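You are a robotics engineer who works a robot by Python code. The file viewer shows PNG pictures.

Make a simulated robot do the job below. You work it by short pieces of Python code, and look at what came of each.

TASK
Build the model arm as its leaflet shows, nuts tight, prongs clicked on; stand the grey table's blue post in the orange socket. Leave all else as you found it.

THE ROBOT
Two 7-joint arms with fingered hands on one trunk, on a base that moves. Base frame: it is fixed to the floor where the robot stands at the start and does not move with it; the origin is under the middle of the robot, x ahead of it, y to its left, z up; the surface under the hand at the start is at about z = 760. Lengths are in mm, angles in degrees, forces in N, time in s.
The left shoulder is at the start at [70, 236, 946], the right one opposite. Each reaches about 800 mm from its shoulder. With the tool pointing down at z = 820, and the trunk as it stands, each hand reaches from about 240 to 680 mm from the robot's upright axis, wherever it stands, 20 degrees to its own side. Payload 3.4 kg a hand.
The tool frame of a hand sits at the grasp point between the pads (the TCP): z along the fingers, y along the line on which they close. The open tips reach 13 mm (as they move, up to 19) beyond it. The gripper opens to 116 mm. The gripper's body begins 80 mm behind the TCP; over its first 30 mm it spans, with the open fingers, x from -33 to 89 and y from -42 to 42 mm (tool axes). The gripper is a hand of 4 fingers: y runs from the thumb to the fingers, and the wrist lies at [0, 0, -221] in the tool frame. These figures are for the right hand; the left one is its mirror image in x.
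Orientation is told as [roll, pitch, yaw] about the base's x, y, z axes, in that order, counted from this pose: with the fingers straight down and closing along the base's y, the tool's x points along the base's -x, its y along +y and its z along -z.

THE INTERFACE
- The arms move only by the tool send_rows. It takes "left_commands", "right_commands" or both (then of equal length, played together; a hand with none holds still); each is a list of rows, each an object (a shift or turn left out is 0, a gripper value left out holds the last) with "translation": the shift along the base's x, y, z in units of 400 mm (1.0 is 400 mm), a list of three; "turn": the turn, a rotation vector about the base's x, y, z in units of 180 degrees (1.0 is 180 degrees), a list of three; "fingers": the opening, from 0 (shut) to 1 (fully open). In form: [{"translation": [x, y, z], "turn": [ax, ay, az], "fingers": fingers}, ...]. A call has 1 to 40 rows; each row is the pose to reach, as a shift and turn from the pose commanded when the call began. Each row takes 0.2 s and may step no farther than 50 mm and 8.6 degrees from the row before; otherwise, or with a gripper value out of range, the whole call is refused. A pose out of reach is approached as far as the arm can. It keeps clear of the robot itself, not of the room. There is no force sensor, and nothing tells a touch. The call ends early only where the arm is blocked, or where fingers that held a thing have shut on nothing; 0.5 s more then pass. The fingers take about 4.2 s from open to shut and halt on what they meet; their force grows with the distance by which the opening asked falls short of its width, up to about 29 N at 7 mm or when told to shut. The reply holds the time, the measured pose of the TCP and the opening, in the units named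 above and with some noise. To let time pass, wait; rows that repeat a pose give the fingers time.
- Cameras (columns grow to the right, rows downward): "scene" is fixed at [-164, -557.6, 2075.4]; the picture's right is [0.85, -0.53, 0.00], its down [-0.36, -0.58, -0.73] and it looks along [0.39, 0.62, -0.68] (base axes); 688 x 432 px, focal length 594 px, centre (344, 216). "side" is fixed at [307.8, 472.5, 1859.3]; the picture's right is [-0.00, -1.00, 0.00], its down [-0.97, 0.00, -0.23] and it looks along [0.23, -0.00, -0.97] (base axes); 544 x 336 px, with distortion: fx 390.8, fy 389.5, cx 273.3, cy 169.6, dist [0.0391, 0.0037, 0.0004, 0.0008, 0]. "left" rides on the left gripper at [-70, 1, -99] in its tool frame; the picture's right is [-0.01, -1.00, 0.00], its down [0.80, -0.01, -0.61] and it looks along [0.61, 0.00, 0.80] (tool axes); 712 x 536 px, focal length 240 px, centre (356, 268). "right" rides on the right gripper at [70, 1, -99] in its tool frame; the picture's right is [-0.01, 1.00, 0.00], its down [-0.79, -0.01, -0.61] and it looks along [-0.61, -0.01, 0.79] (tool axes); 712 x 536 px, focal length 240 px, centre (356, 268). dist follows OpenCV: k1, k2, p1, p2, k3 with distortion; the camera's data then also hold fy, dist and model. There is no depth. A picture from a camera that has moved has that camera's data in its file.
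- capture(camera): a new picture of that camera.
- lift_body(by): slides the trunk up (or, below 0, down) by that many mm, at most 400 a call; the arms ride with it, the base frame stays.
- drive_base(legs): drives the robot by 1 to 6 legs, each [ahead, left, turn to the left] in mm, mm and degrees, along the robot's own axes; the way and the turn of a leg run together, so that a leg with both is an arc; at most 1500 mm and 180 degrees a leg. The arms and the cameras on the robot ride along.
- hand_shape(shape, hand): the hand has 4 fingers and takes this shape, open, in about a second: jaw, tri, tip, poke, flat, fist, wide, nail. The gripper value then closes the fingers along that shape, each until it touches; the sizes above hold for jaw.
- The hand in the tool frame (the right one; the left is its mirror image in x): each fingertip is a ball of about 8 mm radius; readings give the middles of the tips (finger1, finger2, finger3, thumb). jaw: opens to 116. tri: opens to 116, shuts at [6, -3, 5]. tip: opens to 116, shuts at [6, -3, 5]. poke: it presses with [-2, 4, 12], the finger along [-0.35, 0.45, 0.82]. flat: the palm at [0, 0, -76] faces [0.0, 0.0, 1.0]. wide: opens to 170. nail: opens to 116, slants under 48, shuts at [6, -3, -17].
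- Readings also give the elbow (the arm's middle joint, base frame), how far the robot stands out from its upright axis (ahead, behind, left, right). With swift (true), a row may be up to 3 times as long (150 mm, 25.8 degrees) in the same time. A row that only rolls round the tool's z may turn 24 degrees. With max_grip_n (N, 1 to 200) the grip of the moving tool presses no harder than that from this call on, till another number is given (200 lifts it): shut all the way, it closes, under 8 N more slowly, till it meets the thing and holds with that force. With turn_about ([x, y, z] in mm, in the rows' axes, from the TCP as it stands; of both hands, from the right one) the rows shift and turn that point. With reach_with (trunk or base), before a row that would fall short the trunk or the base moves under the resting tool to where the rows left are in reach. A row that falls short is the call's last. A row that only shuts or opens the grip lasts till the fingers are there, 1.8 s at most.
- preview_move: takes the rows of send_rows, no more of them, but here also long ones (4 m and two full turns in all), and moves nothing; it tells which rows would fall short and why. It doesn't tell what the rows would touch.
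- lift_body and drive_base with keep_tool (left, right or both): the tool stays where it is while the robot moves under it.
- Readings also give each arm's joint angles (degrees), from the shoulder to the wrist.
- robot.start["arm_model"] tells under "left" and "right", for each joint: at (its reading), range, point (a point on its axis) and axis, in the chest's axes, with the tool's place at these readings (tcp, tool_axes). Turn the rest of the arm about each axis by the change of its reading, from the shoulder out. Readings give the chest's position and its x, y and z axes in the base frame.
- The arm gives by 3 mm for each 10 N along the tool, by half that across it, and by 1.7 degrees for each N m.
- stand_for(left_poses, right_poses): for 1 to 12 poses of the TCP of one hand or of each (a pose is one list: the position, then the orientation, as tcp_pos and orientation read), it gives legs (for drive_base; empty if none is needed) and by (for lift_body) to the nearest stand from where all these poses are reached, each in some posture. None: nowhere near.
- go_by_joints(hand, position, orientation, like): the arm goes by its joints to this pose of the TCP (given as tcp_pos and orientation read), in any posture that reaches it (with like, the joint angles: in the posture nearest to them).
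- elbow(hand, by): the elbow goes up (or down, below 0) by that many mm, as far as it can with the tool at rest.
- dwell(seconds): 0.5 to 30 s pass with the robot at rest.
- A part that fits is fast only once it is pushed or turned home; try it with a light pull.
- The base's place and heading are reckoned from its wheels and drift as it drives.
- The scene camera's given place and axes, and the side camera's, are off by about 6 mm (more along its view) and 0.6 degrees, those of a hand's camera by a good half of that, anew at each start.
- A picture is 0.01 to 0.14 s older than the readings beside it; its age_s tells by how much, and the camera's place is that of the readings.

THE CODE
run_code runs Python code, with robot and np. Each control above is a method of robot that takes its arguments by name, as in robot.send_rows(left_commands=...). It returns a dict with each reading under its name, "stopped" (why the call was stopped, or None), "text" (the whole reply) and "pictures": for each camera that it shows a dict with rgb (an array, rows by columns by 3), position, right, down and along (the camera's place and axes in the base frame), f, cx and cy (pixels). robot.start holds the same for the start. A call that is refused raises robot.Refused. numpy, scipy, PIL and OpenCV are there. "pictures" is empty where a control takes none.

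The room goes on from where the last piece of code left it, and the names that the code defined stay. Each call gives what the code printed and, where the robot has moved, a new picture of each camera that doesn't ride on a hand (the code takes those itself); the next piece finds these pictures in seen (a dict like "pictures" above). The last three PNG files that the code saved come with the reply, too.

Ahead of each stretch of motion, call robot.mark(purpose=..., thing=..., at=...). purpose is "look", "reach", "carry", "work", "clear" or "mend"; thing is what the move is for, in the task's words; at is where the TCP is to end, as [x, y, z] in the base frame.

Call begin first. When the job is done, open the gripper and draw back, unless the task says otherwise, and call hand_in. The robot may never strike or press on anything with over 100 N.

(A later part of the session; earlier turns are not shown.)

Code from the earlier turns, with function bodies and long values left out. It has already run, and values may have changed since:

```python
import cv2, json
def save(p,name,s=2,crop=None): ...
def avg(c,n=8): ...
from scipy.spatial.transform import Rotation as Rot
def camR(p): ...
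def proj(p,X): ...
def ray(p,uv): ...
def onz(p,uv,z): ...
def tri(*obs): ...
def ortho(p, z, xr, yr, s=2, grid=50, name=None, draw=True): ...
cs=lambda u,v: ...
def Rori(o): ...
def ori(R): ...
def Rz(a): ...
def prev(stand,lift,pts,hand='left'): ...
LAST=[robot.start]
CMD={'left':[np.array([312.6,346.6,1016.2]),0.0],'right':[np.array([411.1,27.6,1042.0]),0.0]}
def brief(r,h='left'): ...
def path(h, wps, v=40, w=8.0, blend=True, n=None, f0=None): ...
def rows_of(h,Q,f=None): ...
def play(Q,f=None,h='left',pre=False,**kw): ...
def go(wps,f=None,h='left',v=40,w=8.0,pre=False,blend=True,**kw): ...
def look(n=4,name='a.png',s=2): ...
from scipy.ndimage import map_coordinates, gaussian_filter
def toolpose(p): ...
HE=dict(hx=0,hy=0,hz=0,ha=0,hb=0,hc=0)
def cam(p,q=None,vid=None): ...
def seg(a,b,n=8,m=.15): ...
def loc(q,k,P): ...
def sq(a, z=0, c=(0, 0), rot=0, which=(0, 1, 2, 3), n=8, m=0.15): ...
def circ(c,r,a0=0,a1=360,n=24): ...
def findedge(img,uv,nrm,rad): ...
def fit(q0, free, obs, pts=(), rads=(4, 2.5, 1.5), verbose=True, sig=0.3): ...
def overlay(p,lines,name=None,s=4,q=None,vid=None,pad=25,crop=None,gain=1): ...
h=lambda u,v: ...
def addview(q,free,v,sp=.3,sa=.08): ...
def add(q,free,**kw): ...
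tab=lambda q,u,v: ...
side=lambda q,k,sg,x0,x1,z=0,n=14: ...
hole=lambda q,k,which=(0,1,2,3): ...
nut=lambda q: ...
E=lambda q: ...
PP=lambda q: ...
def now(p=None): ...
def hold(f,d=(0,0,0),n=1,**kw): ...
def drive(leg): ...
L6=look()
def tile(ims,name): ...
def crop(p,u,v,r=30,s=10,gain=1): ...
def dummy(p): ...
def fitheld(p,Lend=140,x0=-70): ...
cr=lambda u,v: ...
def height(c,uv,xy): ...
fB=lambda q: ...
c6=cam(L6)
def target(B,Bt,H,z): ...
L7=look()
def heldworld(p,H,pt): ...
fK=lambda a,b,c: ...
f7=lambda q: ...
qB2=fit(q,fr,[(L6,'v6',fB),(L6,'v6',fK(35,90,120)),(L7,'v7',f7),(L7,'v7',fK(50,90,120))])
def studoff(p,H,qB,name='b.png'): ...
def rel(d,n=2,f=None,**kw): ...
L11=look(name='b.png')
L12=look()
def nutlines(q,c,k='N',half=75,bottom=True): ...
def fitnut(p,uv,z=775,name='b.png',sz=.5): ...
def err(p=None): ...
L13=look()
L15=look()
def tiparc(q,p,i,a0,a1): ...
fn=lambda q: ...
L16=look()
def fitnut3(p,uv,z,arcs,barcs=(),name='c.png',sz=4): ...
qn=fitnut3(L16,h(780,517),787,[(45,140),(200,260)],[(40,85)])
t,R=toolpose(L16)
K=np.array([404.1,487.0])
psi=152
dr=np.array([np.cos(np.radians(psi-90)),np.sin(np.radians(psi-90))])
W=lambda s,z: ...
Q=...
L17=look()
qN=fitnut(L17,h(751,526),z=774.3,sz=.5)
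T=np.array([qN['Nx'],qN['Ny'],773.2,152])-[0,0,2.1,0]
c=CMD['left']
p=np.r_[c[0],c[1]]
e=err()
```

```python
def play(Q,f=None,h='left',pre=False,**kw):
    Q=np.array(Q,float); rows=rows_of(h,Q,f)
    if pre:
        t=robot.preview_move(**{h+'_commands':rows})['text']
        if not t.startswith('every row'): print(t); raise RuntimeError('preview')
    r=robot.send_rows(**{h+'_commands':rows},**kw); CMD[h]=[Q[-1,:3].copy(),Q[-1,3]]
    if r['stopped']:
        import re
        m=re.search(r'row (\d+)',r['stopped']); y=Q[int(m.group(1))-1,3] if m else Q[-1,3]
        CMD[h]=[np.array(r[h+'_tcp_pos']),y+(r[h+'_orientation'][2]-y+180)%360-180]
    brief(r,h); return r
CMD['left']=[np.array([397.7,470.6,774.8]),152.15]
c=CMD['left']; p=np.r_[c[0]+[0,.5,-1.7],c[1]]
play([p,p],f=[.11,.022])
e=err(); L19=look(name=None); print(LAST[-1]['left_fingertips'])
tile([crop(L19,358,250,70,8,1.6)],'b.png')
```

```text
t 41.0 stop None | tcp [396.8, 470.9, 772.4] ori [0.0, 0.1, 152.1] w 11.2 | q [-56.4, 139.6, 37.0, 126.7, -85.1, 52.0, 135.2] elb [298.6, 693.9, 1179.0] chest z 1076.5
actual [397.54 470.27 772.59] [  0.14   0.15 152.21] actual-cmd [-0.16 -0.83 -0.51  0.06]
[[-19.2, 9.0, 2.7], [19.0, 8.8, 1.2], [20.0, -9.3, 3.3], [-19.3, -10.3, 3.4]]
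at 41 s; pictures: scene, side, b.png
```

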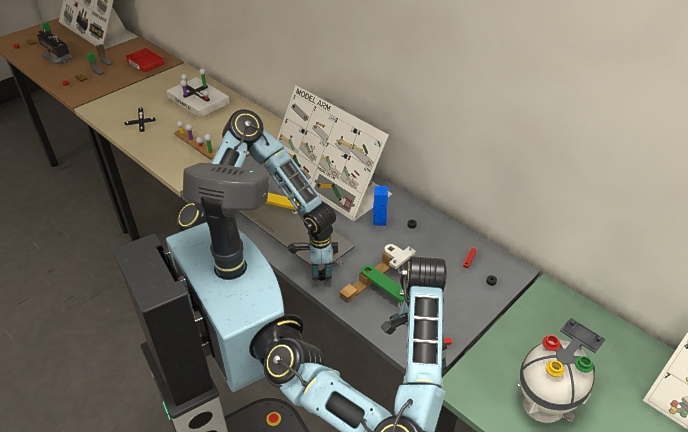

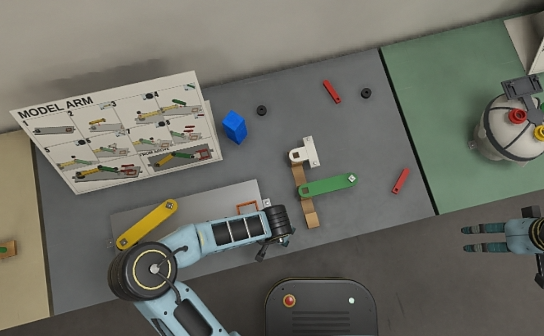

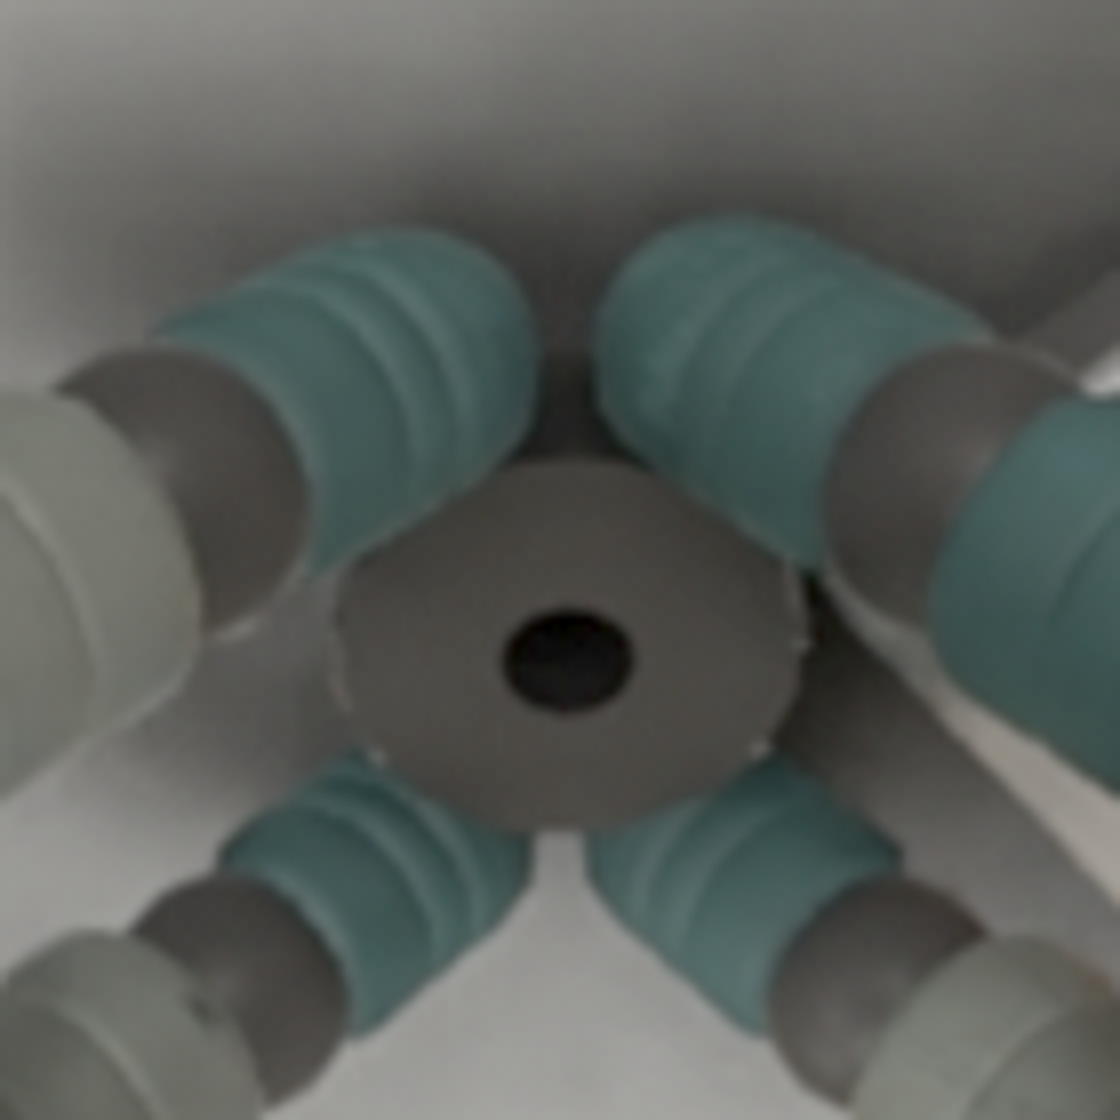

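```python
def heldnut(p,name='c.png',uv=None):
    d=dummy(p); uv=proj(cam(d),[0,0,2]) if uv is None else uv
    g=p['rgb'].astype(float).sum(2); u0,v0=int(uv[0]),int(uv[1]); sub=gaussian_filter(g,3)[v0-14:v0+14,u0-14:u0+14]; i,j=np.unravel_index(sub.argmin(),sub.shape)
    y=CMD['left'][1]; CMD['left'][1]=180
    q=fitnut3(d,(u0-14+j+.5,v0-14+i+.5),2,[(-14,14),(75,125),(165,195),(235,285)],name=name); CMD['left'][1]=y
    return q
n19=heldnut(L19,'b.png')
robot.mark(purpose='carry',thing='first nut',at=[369,869.5,830])
c=CMD['left']; go([(c[0][0]-2,c[0][1]-2,805,c[1])],v=12)
e=err(); L20=look(name=None); print(LAST[-1]['left_fingertips']); n20=heldnut(L20)
```

```text
Nx=-2.67(0.30) Ny=0.34(0.04) Nz=5.71(0.40) Nr=14.51(0.03) nr=4.11(0.03) Np=-2.45(0.44) Nq=2.86(0.70)
med px [0.08]
t 42.5 stop None | tcp [396.9, 468.4, 803.0] ori [0.1, 0.2, 152.1] w 10.6 | q [-51.7, 137.8, 38.7, 128.5, -80.4, 55.5, 133.1] elb [283.4, 701.8, 1190.2] chest z 1076.4
actual [397.15 468.23 803.47] [  0.17   0.12 152.18] actual-cmd [ 1.45 -0.87 -1.53  0.03]
[[-18.7, 9.5, 2.7], [19.0, 8.8, 1.2], [18.8, -8.6, 3.8], [-19.3, -10.3, 3.4]]
Nx=-0.13(0.32) Ny=0.20(0.05) Nz=2.03(0.44) Nr=14.50(0.03) nr=4.16(0.03) Np=0.08(0.50) Nq=2.16(0.77)
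med px [0.12]
at 43 s; pictures: scene, side, b.png, c.png
```

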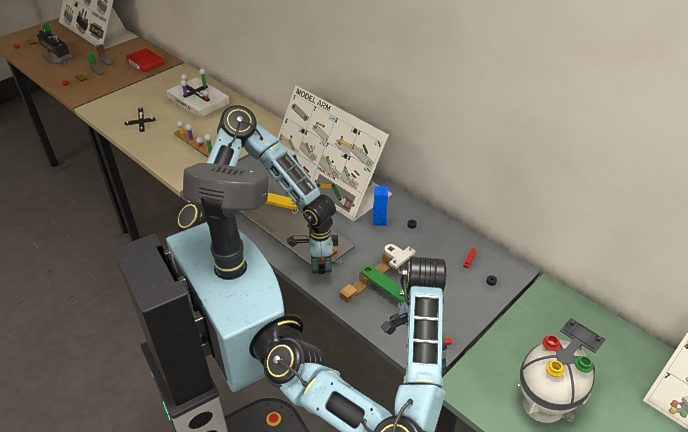

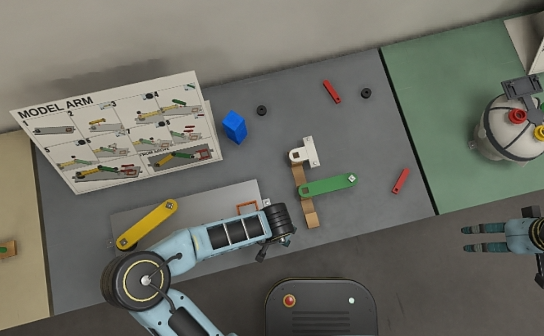

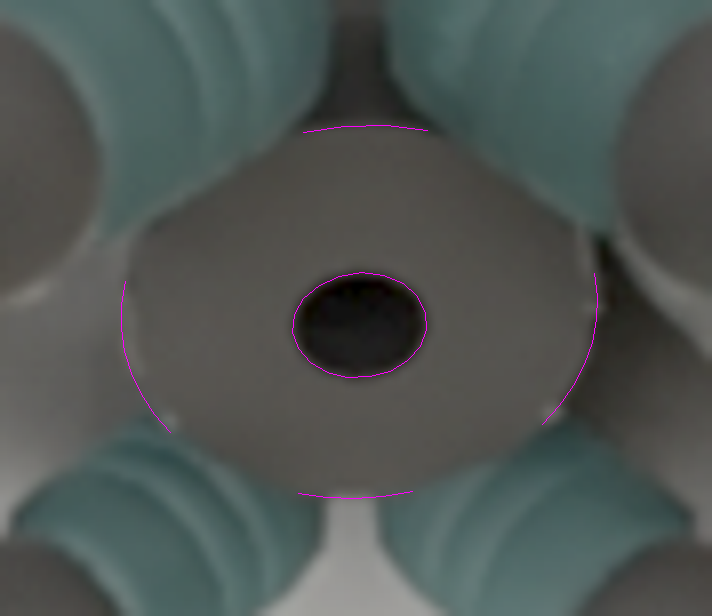

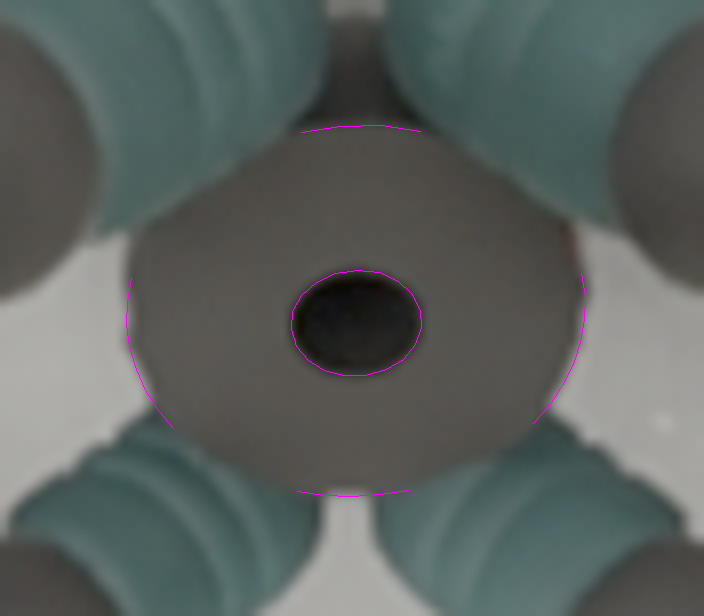

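```python
Q=path('left',[(394,490,862,162),(369,869.5,862,254),(369,869.5,839,258)],v=36,w=8)
for y in (258,):
    Q2=np.r_[Q[[len(Q)//2,-1]],[[369,869.5,822,100],[369,869.5,820,-62]]]
    print(robot.preview_move(left_commands=rows_of('left',Q2))['text'])
play(Q,pre=True); print([l for l in LAST[-1]['text'].split('\n') if 'allow' in l])
e=err(); L21=look(); n21=heldnut(L21)
```

```text
every row is in reach
left fingertips at the last pose, as now bent (base frame): [[386.0, 857.0, 816.0], [368.0, 891.0, 817.0], [352.0, 882.0, 816.0], [369.0, 848.0, 816.0]]
t 46.3 stop None | tcp [369.8, 870.4, 837.6] ori [0.0, 0.1, -101.8] w 10.5 | q [-26.6, 67.5, 42.7, 95.3, -109.5, 105.0, 158.0] elb [80.4, 792.2, 989.4] chest z 1076.4
["left joints allow a turn about the tool's z of: [330.0, -20.0]"]
actual [369.82 870.65 837.56] [ -0.02   0.1  258.17] actual-cmd [ 0.82  1.15 -1.44  0.17]
Nx=0.06(0.31) Ny=0.25(0.05) Nz=1.85(0.42) Nr=14.50(0.03) nr=4.18(0.03) Np=0.62(0.51) Nq=1.62(0.71)
med px [0.08]
at 46 s; pictures: scene, side, a.png, c.png
```

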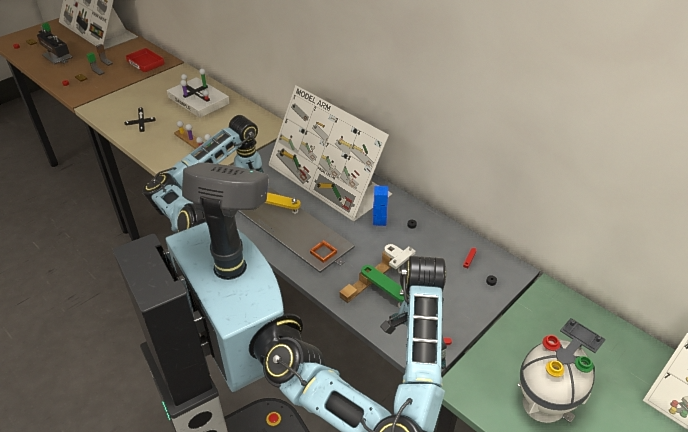

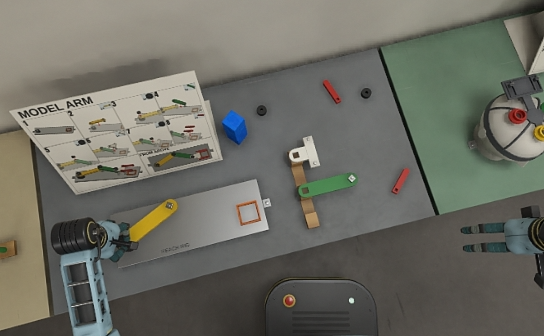

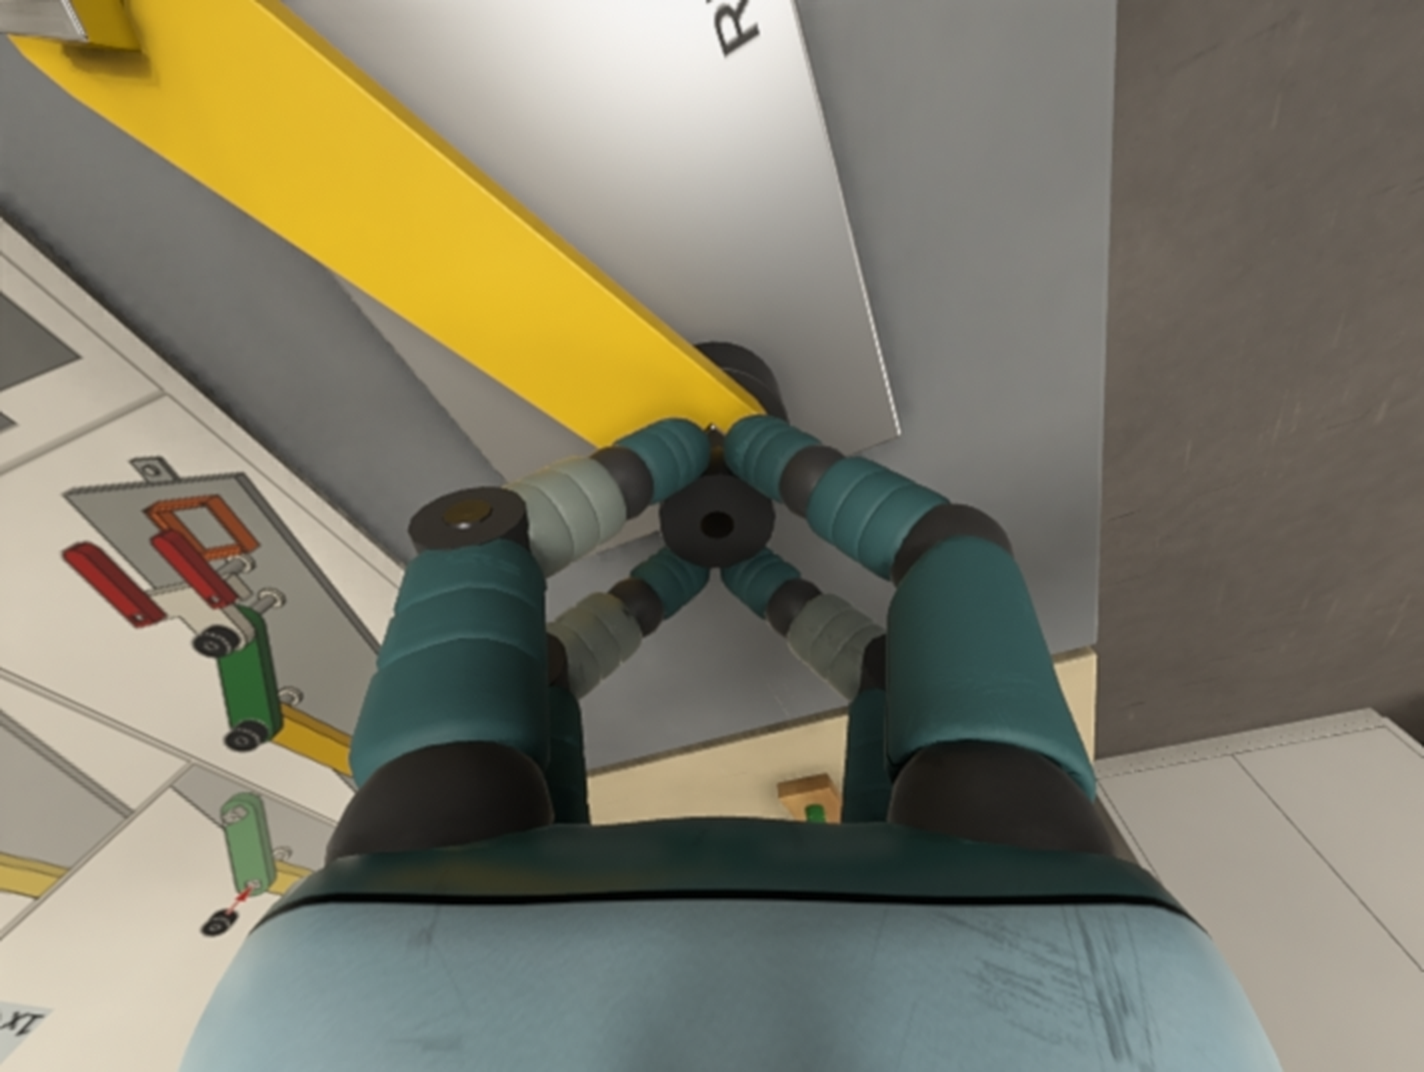

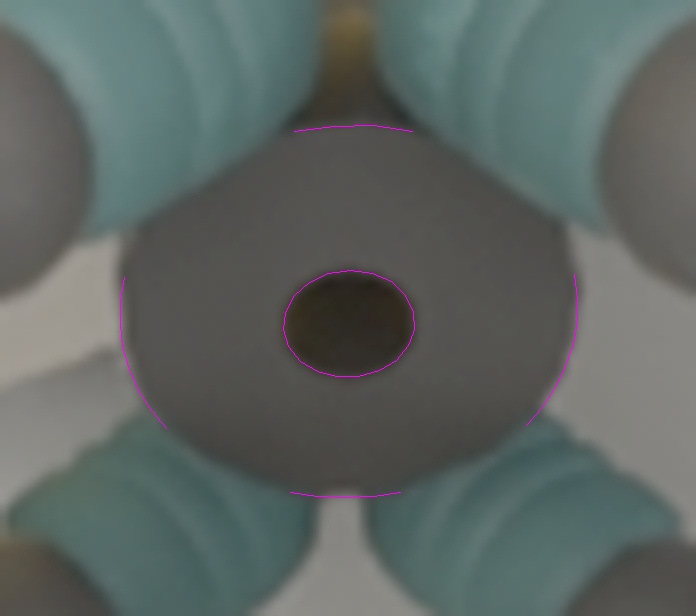

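```python
q={k:v for k,v in qB2.items() if k[0]!='v'}; q.update(HE); q.update(a=8.34,b=19.07,th=11.5)
fr=dict(Bx=3,By=3,Bz=3,Bt=3,s=.5,R=1,bh=2,sh=2,sr=.3,Kx=5,Ky=5,Kz=2,Kt=1,Kw=5,hx=.35,hy=.25,hz=.3,ha=.07,hb=.07,hc=.2)
q['Kz']=767
for v in ('v6','v7','v11','v21'): addview(q,fr,v,.5,.08)
add(q,fr,Yx=(369,2),Yy=(869.5,2),Yz=(807,3),Yt=(-50.6,2),Tu=(435,10),Tz=(760,.5),Tt=(14.2,1))
kl=lambda q,a,b,n=10:loc(q,'K',seg(np.r_[a,0],np.r_[b,0],n,0))
te=lambda q,a,b:seg(tab(q,q['Tu'],a),tab(q,q['Tu'],b),12,0)
c11=cam(L11); c21=cam(L21)
print([ (Rz(-14.2)@onz(c,h(*uv),760)).round(1) for c,uv in ((c11,(255,100)),(c21,(1110,200)),(c21,(1100,600)),(c6,(200,200)))])
q['Tu']=(Rz(-14.2)@onz(c21,h(1110,200),760))[0]
o11=lambda q:hole(q,'Y')+[side(q,'Y',s,5,145) for s in(1,-1)]+[loc(q,'B',circ([0,0,-q['bh']],q['R'],70,290)),loc(q,'B',circ([0,0,q['sh']],q['sr'],n=12))]
k11=lambda q:[kl(q,[-5,0],[-55,0]),kl(q,[0,-5],[0,-110]),kl(q,[-q['Kw'],-20],[-q['Kw'],-190]),te(q,600,800)]
o21=lambda q:[side(q,'Y',-1,8,125),side(q,'Y',1,25,145),side(q,'Y',-1,25,125,-q['th']),circ([q['Bx'],q['By'],q['Kz']],q['R'],195,265,10)]
k21=lambda q:[kl(q,[-q['Kw']+3,0],[-q['Kw']+18,0],6),kl(q,[-30,0],[-48,0],6),kl(q,[0,-50],[0,-130]),kl(q,[-q['Kw'],-5],[-q['Kw'],-120]),te(q,700,880)]
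obs=[(L6,'v6',fB),(L6,'v6',fK(35,90,120)),(L7,'v7',f7),(L7,'v7',fK(50,90,120)),(L11,'v11',o11),(L11,'v11',k11),(L21,'v21',o21),(L21,'v21',k21)]
fr['th']=1
qA=fit(q,fr,obs,rads=(4,3,2,1.5))
overlay(L21,o21(qA)+k21(qA),'a.png',q=qA,vid='v21'); overlay(L11,o11(qA)+k11(qA),'b.png',q=qA,vid='v11')
t=toolpose(L21)[0]+[qA['v21x'],qA['v21y'],qA['v21z']]; print('stud - tcp',np.array([qA['Bx'],qA['By'],qA['Bz']+qA['sh']])-t)
```

```text
[array([436.1, 705.5, 760. ]), array([437.2, 747. , 760. ]), array([436.7, 936. , 760. ]), array([443.7, 710.3, 760. ])]
Bx=368.98(0.30) By=869.36(0.29) Bz=808.17(0.60) Bt=-50.67(0.40) s=7.73(0.04) R=23.64(0.07) bh=11.60(0.33) sh=9.84(0.27) sr=2.99(0.02) Kx=446.63(0.43) Ky=929.71(0.40) Kz=769.12(0.52) Kt=14.17(0.18) Kw=149.50(0.33) hx=-1.80(0.25) hy=1.06(0.20) hz=-1.22(0.29) ha=-0.08(0.05) hb=0.28(0.05) hc=-0.21(0.17) v6x=-0.66(0.30) v6y=-1.06(0.30) v6z=-0.65(0.28) v6a=-0.04(0.06) v6b=-0.06(0.07) v6c=-0.01(0.06) v7x=0.16(0.27) v7y=0.35(0.27) v7z=0.44(0.27) v7a=-0.02(0.06) v7b=0.05(0.06) v7c=-0.01(0.06) v11x=0.43(0.27) v11y=0.78(0.28) v11z=0.32(0.27) v11a=-0.03(0.06) v11b=0.02(0.06) v11c=0.05(0.05) v21x=0.04(0.39) v21y=-0.05(0.41) v21z=-0.34(0.27) v21a=-0.07(0.07) v21b=0.09(0.07) v21c=-0.01(0.05) Yx=369.63(0.30) Yy=869.40(0.29) Yz=807.53(0.42) Yt=-50.66(0.18) Tu=435.12(2.43) Tz=760.00(0.50) Tt=14.07(0.19) th=10.65(0.22)
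med px [0.11, 0.08, 0.29, 0.1, 0.19, 0.17, 0.1, 0.18]
stud - tcp [ -0.90281606  -1.49263531 -19.17488083]
at 46 s; pictures: a.png, b.png
```

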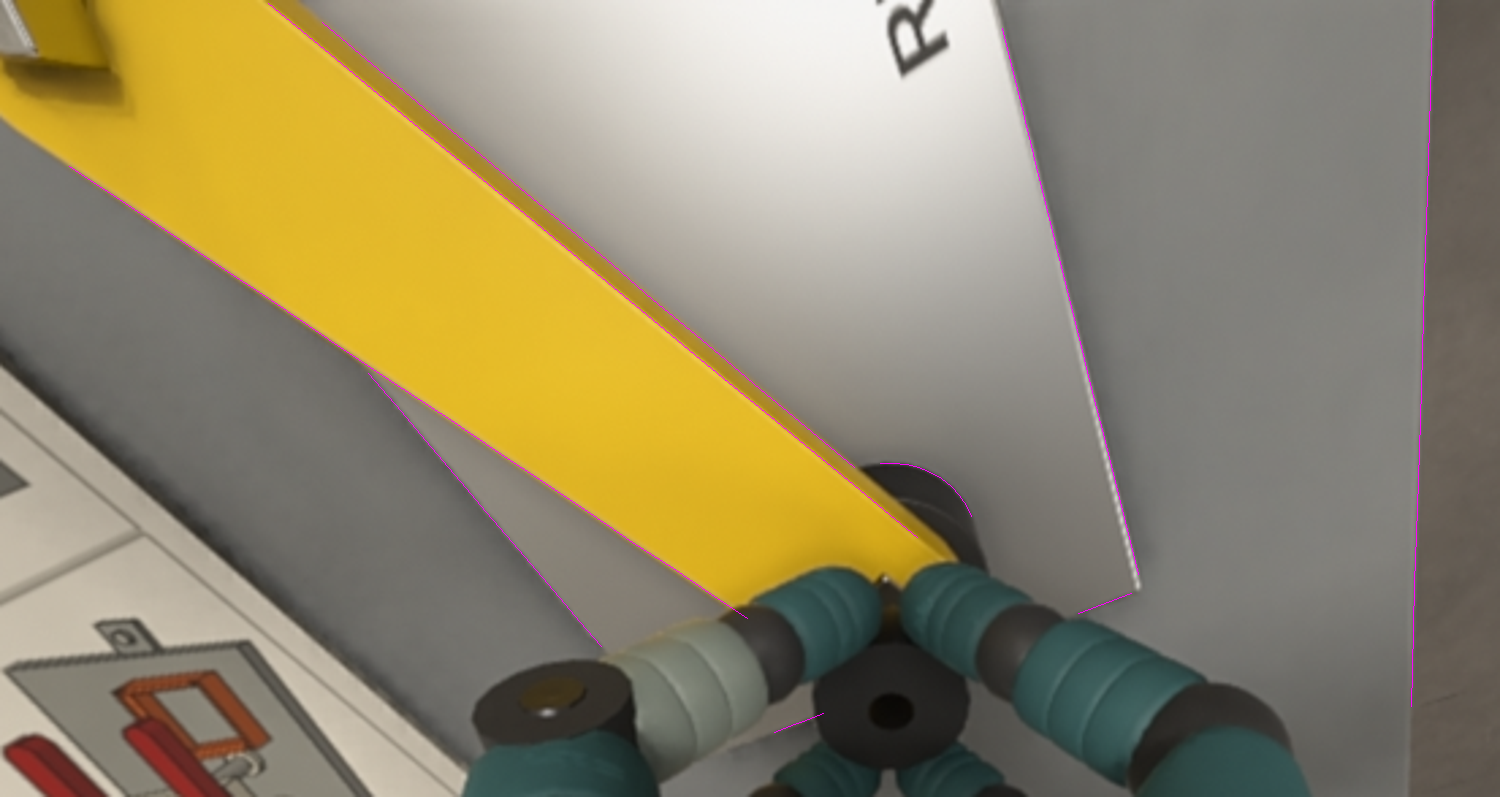

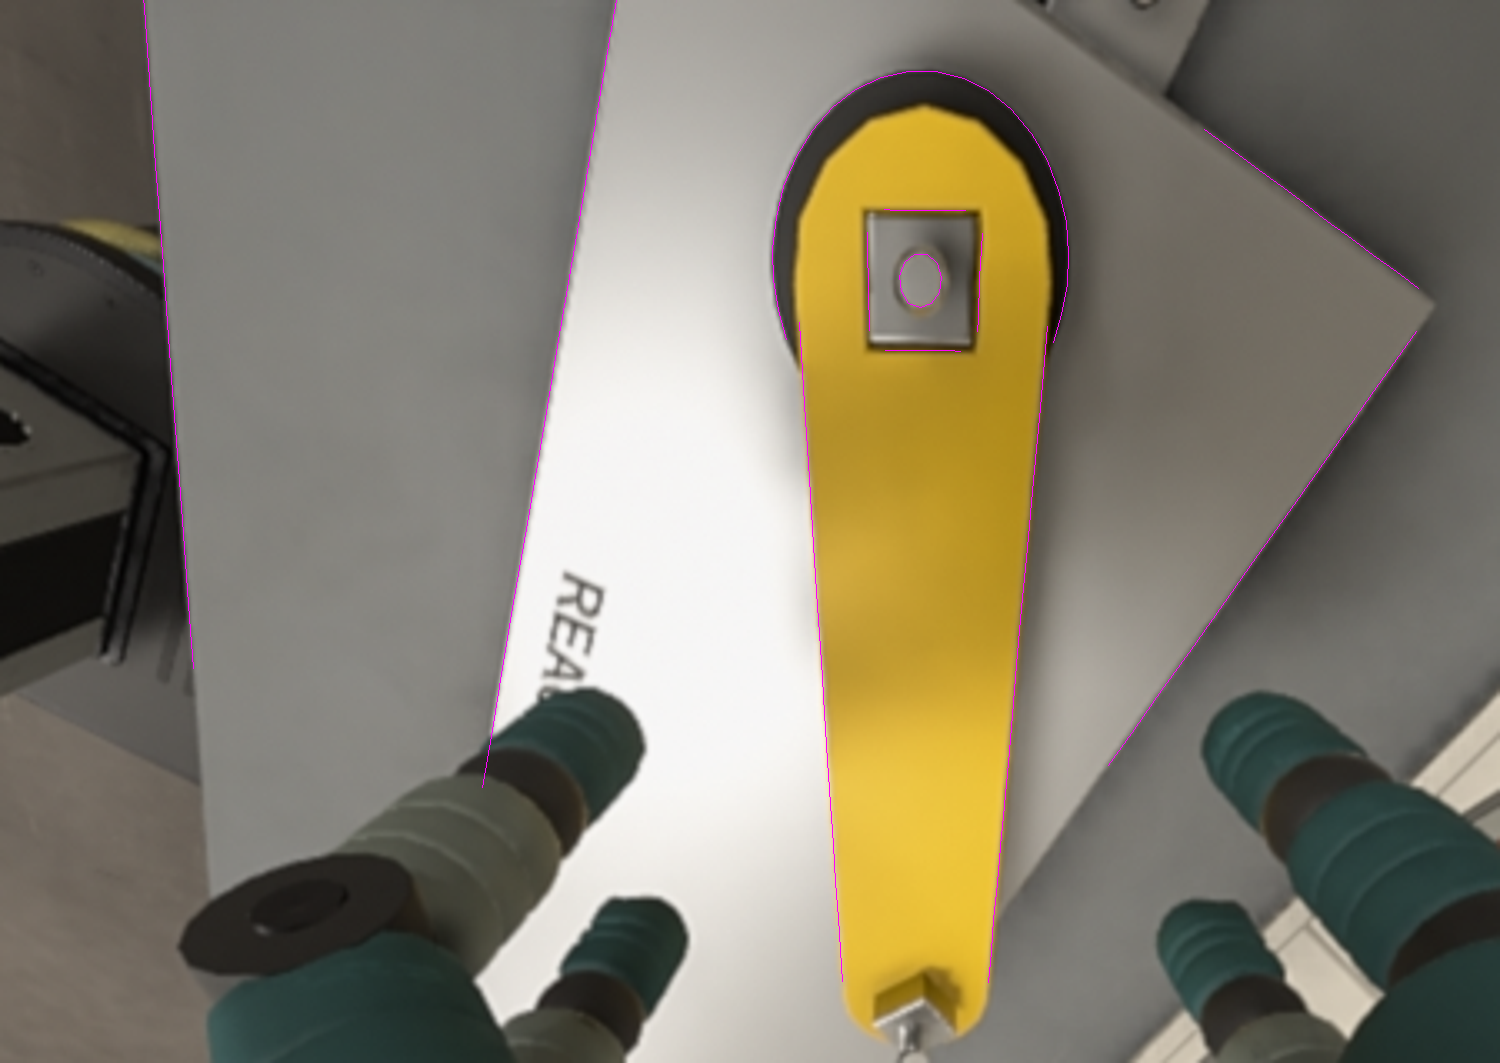

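```python
def locate(p,qM,fn,name=None):
    q={k:v for k,v in qM.items() if k[0]!='v'}; fr={}; addview(q,fr,'vv',.7,.08)
    q=fit(q,fr,[(p,'vv',fn)],rads=(3,2,1.5),verbose=False)
    if name: overlay(p,fn(q),name,q=q,vid='vv')
    t=toolpose(p)[0]+[q['vvx'],q['vvy'],q['vvz']]; print('tcp seen',t.round(2),'- cmd',(t-CMD['left'][0]).round(2)); return t
c=CMD['left']; p=np.r_[c[0],c[1]]
play([p+[-.4,-1.6,z,0] for z in (-2,-4.5,-6.5,-8,-9.5)])
e=err(); L22=look(name=None); n22=heldnut(L22); t=locate(L22,qA,lambda q:o21(q)+k21(q)); print(LAST[-1]['left_fingertips'])
```

```text
t 47.6 stop None | tcp [368.2, 868.6, 829.7] ori [0.1, 0.3, -101.9] w 10.5 | q [-27.2, 66.3, 42.4, 96.2, -110.3, 104.1, 158.1] elb [78.1, 789.9, 984.4] chest z 1076.5
actual [368.38 868.06 829.31] [  0.05   0.26 258.04] actual-cmd [-0.22  0.16 -0.19  0.04]
Nx=-0.22(0.32) Ny=0.30(0.04) Nz=2.54(0.43) Nr=14.50(0.03) nr=4.19(0.03) Np=0.87(0.50) Nq=2.12(0.77)
med px [0.1]
tcp seen [368.61 868.19 828.26] - cmd [ 0.01  0.29 -1.24]
[[-18.7, 9.5, 2.7], [19.0, 8.8, 1.2], [18.8, -8.6, 3.8], [-19.3, -8.9, 2.3]]
at 48 s; pictures: scene, side, c.png
```

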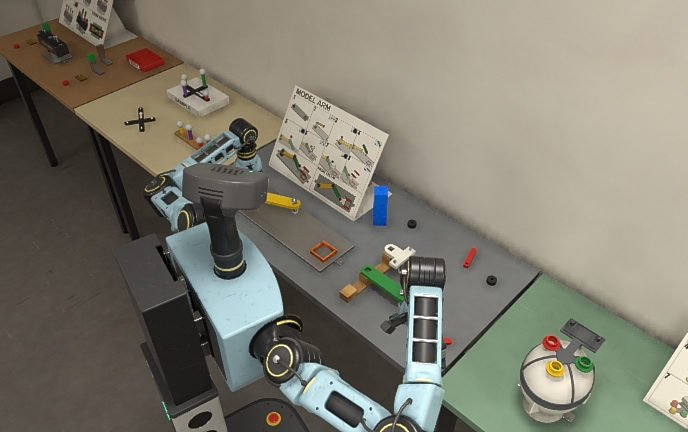

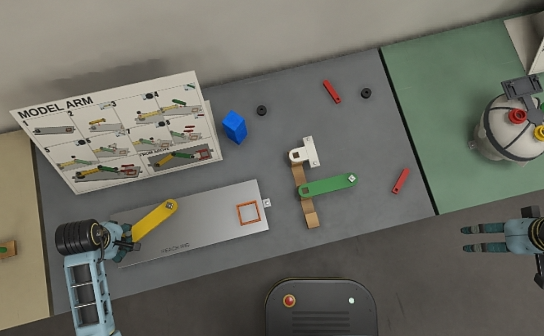

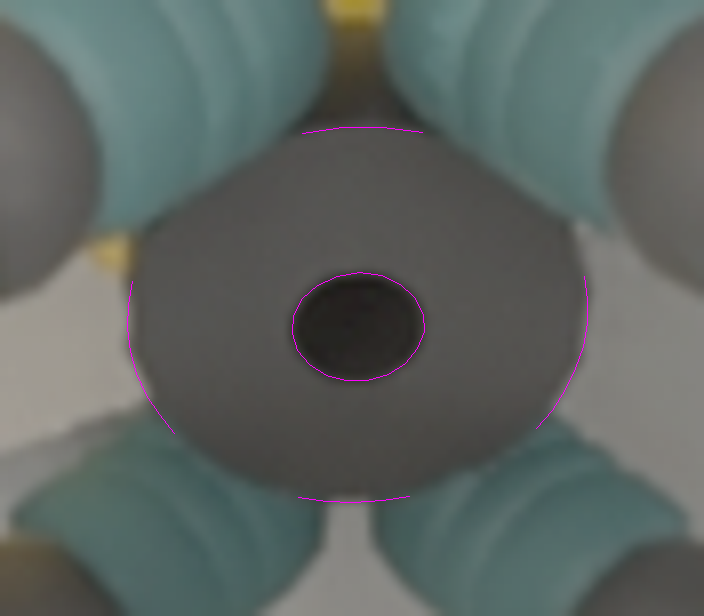

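```python
robot.mark(purpose='work',thing='first nut',at=[369,869.4,820])
c=CMD['left']; p=np.r_[c[0],c[1]]
play([p+[.8,1.1,0,0],p+[.8,1.1,-1,0],p+[.8,1.1,-2,0]])
e=err(); L23=look(name=None); n23=heldnut(L23); t=locate(L23,qA,lambda q:o21(q)+k21(q)); print(LAST[-1]['left_fingertips'])
```

```text
t 48.7 stop None | tcp [370.4, 870.5, 827.9] ori [0.1, 0.3, -101.9] w 10.5 | q [-26.9, 66.7, 41.7, 95.6, -110.2, 103.6, 158.0] elb [80.3, 788.1, 984.8] chest z 1076.4
actual [370.04 869.66 828.05] [ -0.01   0.25 258.01] actual-cmd [0.64 0.66 0.55 0.01]
Nx=0.20(0.31) Ny=0.23(0.05) Nz=1.63(0.41) Nr=14.50(0.03) nr=4.18(0.03) Np=0.71(0.50) Nq=0.19(0.72)
med px [0.07]
tcp seen [370.13 869.28 826.98] - cmd [ 0.73  0.28 -0.52]
[[-18.7, 9.5, 2.7], [19.0, 8.8, 1.2], [18.8, -8.6, 3.8], [-19.3, -8.9, 2.3]]
at 49 s; pictures: scene, side, c.png
```

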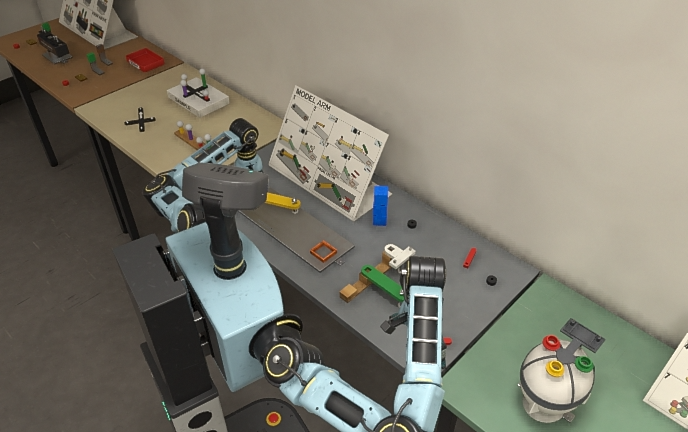

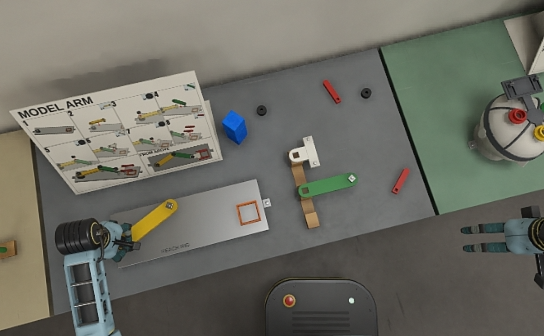

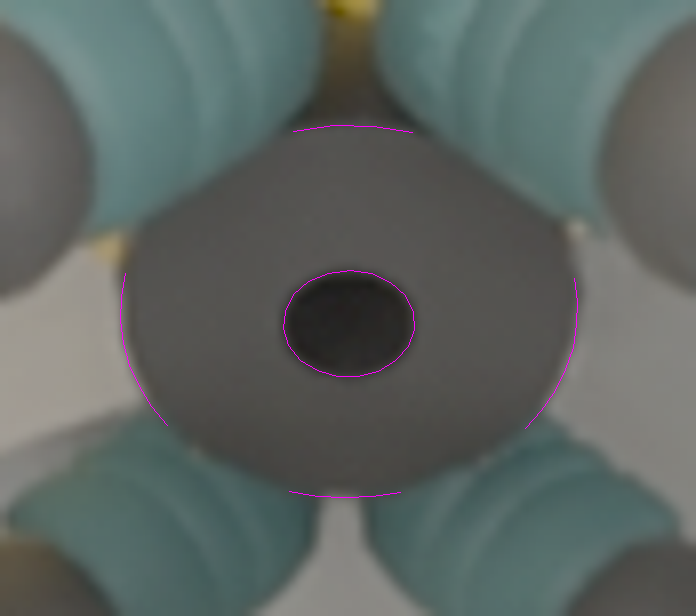

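```python
rel([-.6,0,-2.5],n=2)
e=err(); L24=look(name=None); n24=heldnut(L24); t=locate(L24,qA,lambda q:o21(q)+k21(q)); print(LAST[-1]['left_fingertips'])
```

```text
t 49.3 stop None | tcp [369.6, 869.2, 825.1] ori [0.1, 0.3, -101.9] w 10.5 | q [-27.1, 66.4, 41.7, 95.7, -110.4, 103.5, 157.9] elb [79.8, 789.0, 985.0] chest z 1076.5
actual [369.64 870.27 825.07] [  0.09   0.27 258.07] actual-cmd [0.84 1.27 0.07 0.07]
Nx=0.06(0.31) Ny=0.11(0.05) Nz=1.90(0.41) Nr=14.50(0.03) nr=4.17(0.03) Np=-0.28(0.48) Nq=0.34(0.72)
med px [0.08]
tcp seen [369.58 869.34 825.  ] - cmd [0.78 0.34 0.  ]
[[-18.7, 9.5, 2.7], [19.0, 8.8, 1.2], [18.8, -8.6, 3.8], [-19.3, -8.9, 2.3]]
at 49 s; pictures: scene, side, c.png
```

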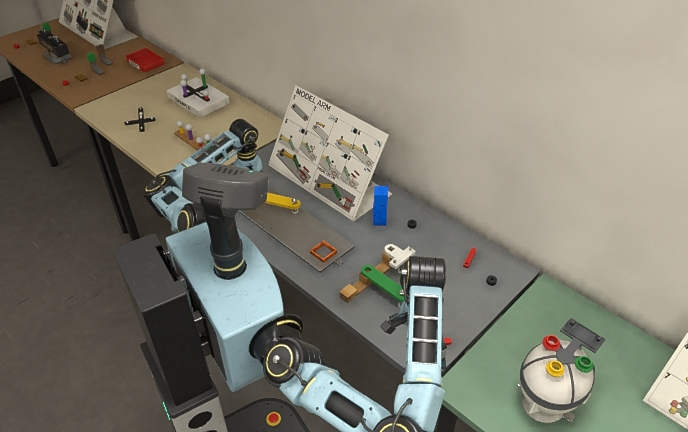

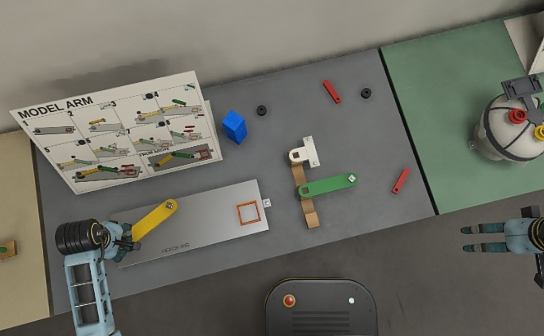

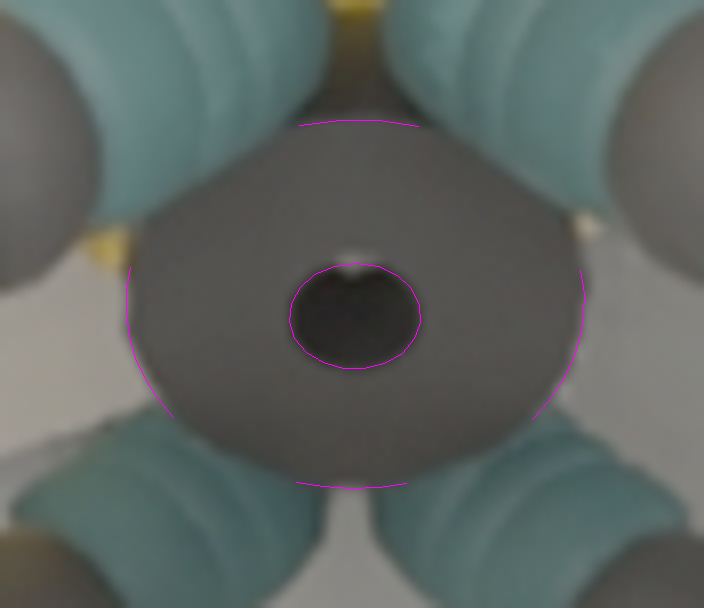

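```python
def spin(a,dz,step=14,f=None,dxy=(0,0),**kw):
    c=CMD['left']; p=np.r_[c[0],c[1]]
    Q=path('left',[p+[dxy[0],dxy[1],dz,a]],w=step)
    return play(Q,f=f,swift=step>8.5,**kw)
def nutstate():
    e=err(); p=look(name='a.png'); n=heldnut(p); z=CMD['left'][0][2]+e[2]+n['Nz']; print('nut top',round(z,2),'tips',LAST[-1]['left_fingertips']); return p
spin(-110,-2.2)
L25=nutstate()
```

```text
t 51.8 stop None | tcp [368.4, 869.2, 824.2] ori [0.1, 0.2, 148.3] w 10.6 | q [-35.2, 69.9, 45.1, 95.0, -105.5, 99.1, 49.1] elb [75.2, 794.5, 1002.6] chest z 1076.7
actual [369.34 869.29 824.68] [ -0.06   0.12 148.34] actual-cmd [0.54 0.29 1.88 0.34]
Nx=-0.17(0.32) Ny=-0.06(0.05) Nz=3.27(0.43) Nr=14.50(0.03) nr=4.15(0.03) Np=0.18(0.50) Nq=-0.10(0.89)
med px [0.13]
nut top 827.95 tips [[-18.7, 8.7, 2.3], [19.0, 8.8, 1.2], [19.3, -9.0, 1.6], [-19.3, -8.9, 2.3]]
at 52 s; pictures: scene, side, a.png, c.png
```

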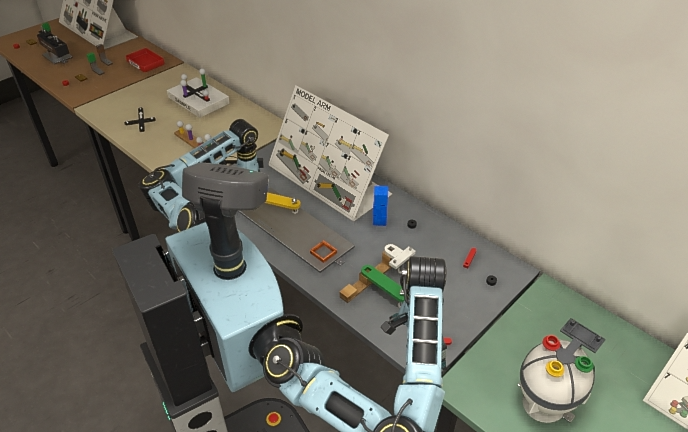

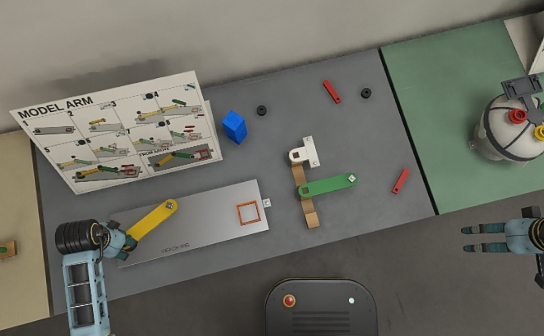

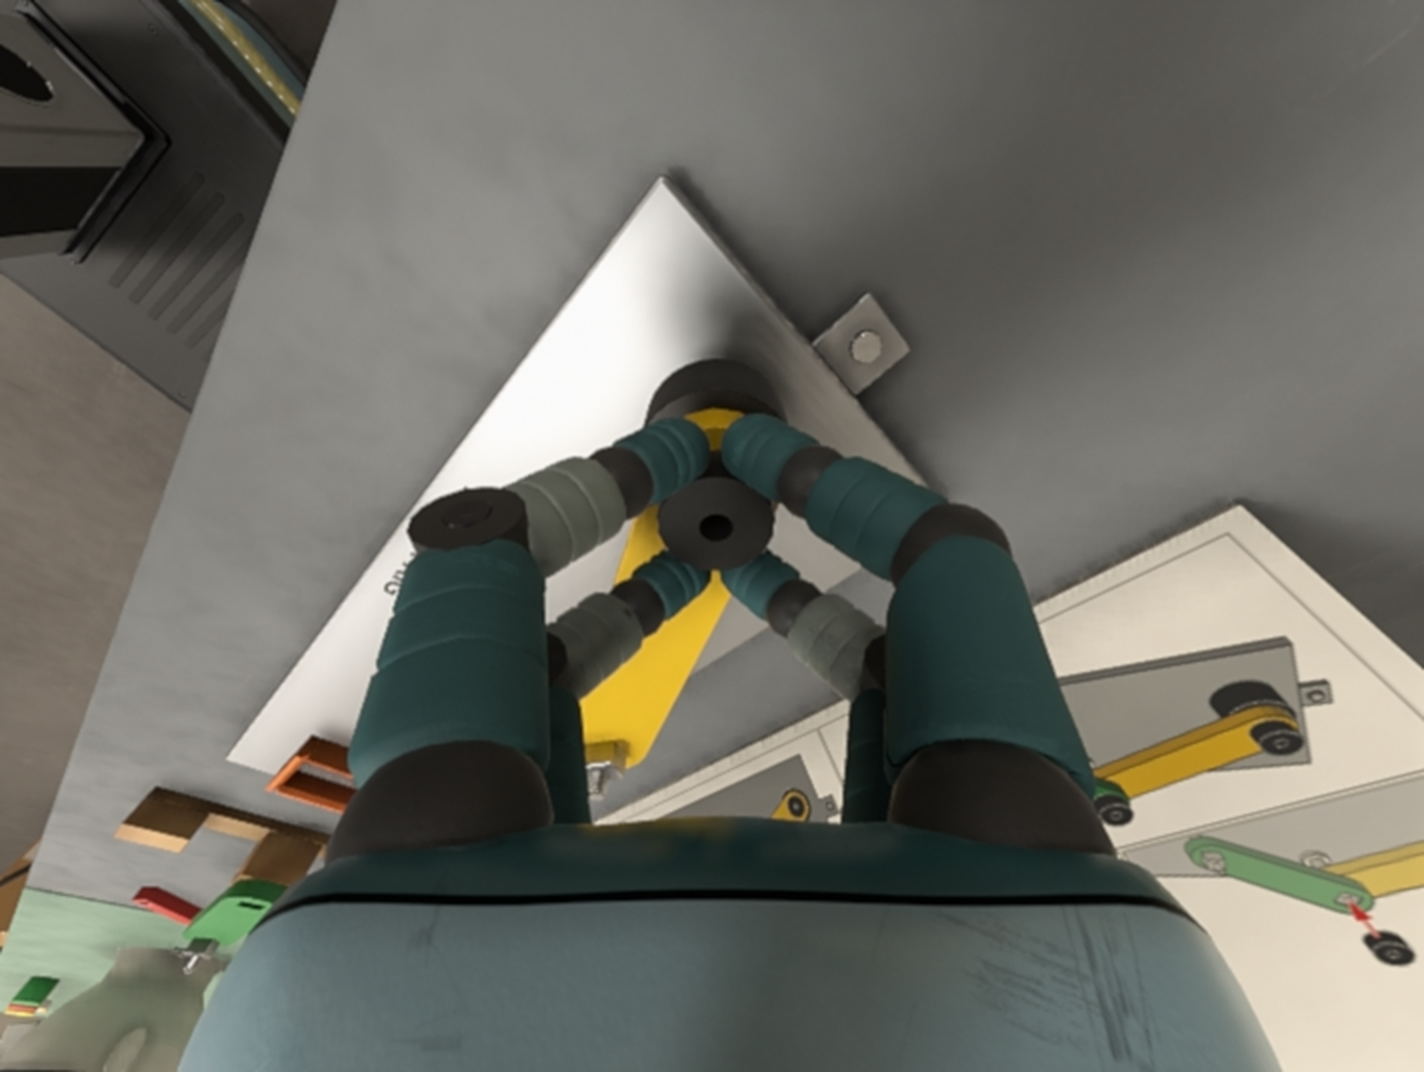

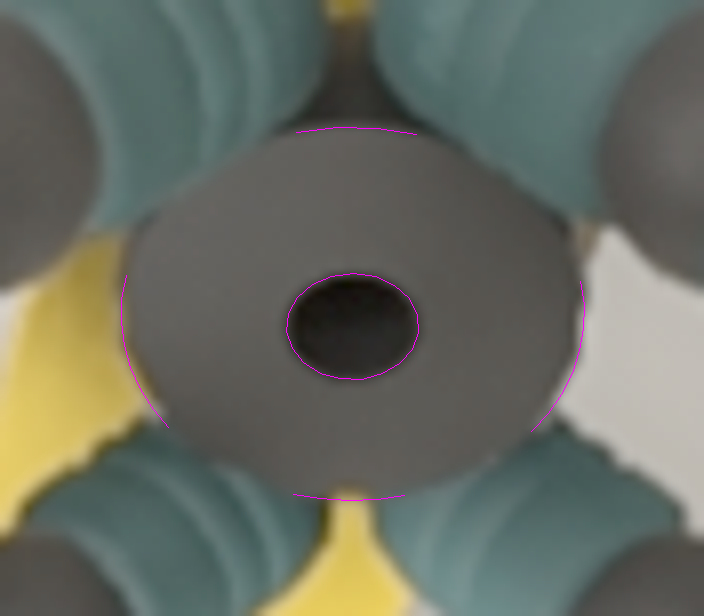

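```python
MASK=np.zeros((536,712),np.uint8)
for poly in ([(712,410),(660,412),(600,445),(545,455),(500,482),(420,490),(400,530),(345,760),(320,850),(180,1072),(1290,1072),(1120,850),(1098,770),(1020,530),(960,495),(860,450),(790,412),(740,408)],):
    cv2.fillPoly(MASK,[(np.array(poly)/2).astype(np.int32)],1)
cv2.fillPoly(MASK,[(np.array([(715,605),(770,640),(838,715),(838,812),(595,812),(590,715),(655,640)])/2).astype(np.int32)],0)
MASK=cv2.dilate(MASK,np.ones((7,7),np.uint8))
def linkhull(q,k,L):
    P=np.r_[circ([0,0,0],21),circ([L,0,0],21),circ([0,0,-13],21),circ([L,0,-13],21)]; return loc(q,k,P)
def vis(p,q,fn,hulls,mask=None):
    # keep only the parts of the model lines that nothing hides; fn gives (line, indices of hulls that may hide it)
    c=cam(p); mask=MASK if mask is None else mask; Hm=[]
    for Hh in hulls:
        m=np.zeros_like(mask); Hh=Hh[(Hh-c['position'])@c['along']>8]
        if len(Hh)>2: cv2.fillConvexPoly(m,cv2.convexHull(np.clip(proj(c,Hh),-5000,5000).astype(np.int32)),1)
        Hm.append(m)
    sel=[]
    for i,(l,hs) in enumerate(fn(q)):
        uv=proj(c,l); ok=((l-c['position'])@c['along']>20)&(uv[:,0]>6)&(uv[:,0]<706)&(uv[:,1]>6)&(uv[:,1]<530)
        u=np.clip(uv[:,0],0,711).astype(int);v=np.clip(uv[:,1],0,535).astype(int); ok&=mask[v,u]==0
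        for j in hs: ok&=Hm[j][v,u]==0
        idx=np.where(ok)[0]
        for run in np.split(idx,np.where(np.diff(idx)>1)[0]+1):
            if len(run)>=2: sel.append((i,run))
    def g(q):
        Ls=fn(q); return [Ls[i][0][r] for i,r in sel]
    return g
def model1(p):
    c=cam(p); a=np.degrees(np.arctan2(c['position'][1]-qA['By'],c['position'][0]-qA['Bx']))
    def fn(q):
        return [(kl(q,[-4,0],[-55,0],12),(0,1)),(kl(q,[-95,0],[-q['Kw']+4,0],12),(0,1)),(kl(q,[0,-4],[0,-140],24),(0,1)),(kl(q,[-q['Kw'],-4],[-q['Kw'],-160],28),(0,1)),
                (side(q,'Y',1,3,130,n=24),()),(side(q,'Y',-1,3,130,n=24),()),(circ([q['Bx'],q['By'],q['Kz']],q['R'],a-65,a+65,20),(0,))]
    hulls=[linkhull(qA,'Y',158),np.r_[circ([qA['Bx'],qA['By'],768],26),circ([qA['Bx'],qA['By'],797],26)]]
    return vis(p,qA,fn,hulls)
def holeuv(p):
    import io,contextlib
    with contextlib.redirect_stdout(io.StringIO()): n=heldnut(p,None)
    return proj(cam(dummy(p)),[n['Nx'],n['Ny'],n['Nz']])
def nutz(p,qM,fn,axis,name=None):
    q={k:v for k,v in qM.items() if k[0]!='v'}; fr={}; addview(q,fr,'vv',.7,.08)
    q=fit(q,fr,[(p,'vv',fn)],rads=(3,2,1.5),verbose=False)
    if name: overlay(p,fn(q),name,q=q,vid='vv')
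    t=toolpose(p)[0]+[q['vvx'],q['vvy'],q['vvz']]; c=cam(p,q,'vv'); uv=holeuv(p); z=height(c,uv,axis)
    print('tcp seen',t.round(2),'cmd',p['cmd'][0].round(2),'nut top',round(z,2),'side offset',(onz(c,uv,z)[:2]-axis[:2]).round(2)); return z
AX1=np.array([qA['Bx'],qA['By']])
for p in (L23,L24,L25): nutz(p,qA,model1(p),AX1,'a.png')
tile([crop(p,358,245,45,6,1.8) for p in (L23,L24,L25)],'b.png')
```

```text
tcp seen [370.08 869.21 827.  ] cmd [369.4 869.  827.5] nut top 828.89 side offset [ 0.71 -0.13]
tcp seen [369.48 869.36 824.97] cmd [368.8 869.  825. ] nut top 826.99 side offset [ 0.22 -0.04]
tcp seen [369.03 868.67 823.38] cmd [368.8 869.  822.8] nut top 826.87 side offset [-0.23 -0.4 ]
at 52 s; pictures: a.png, b.png
```

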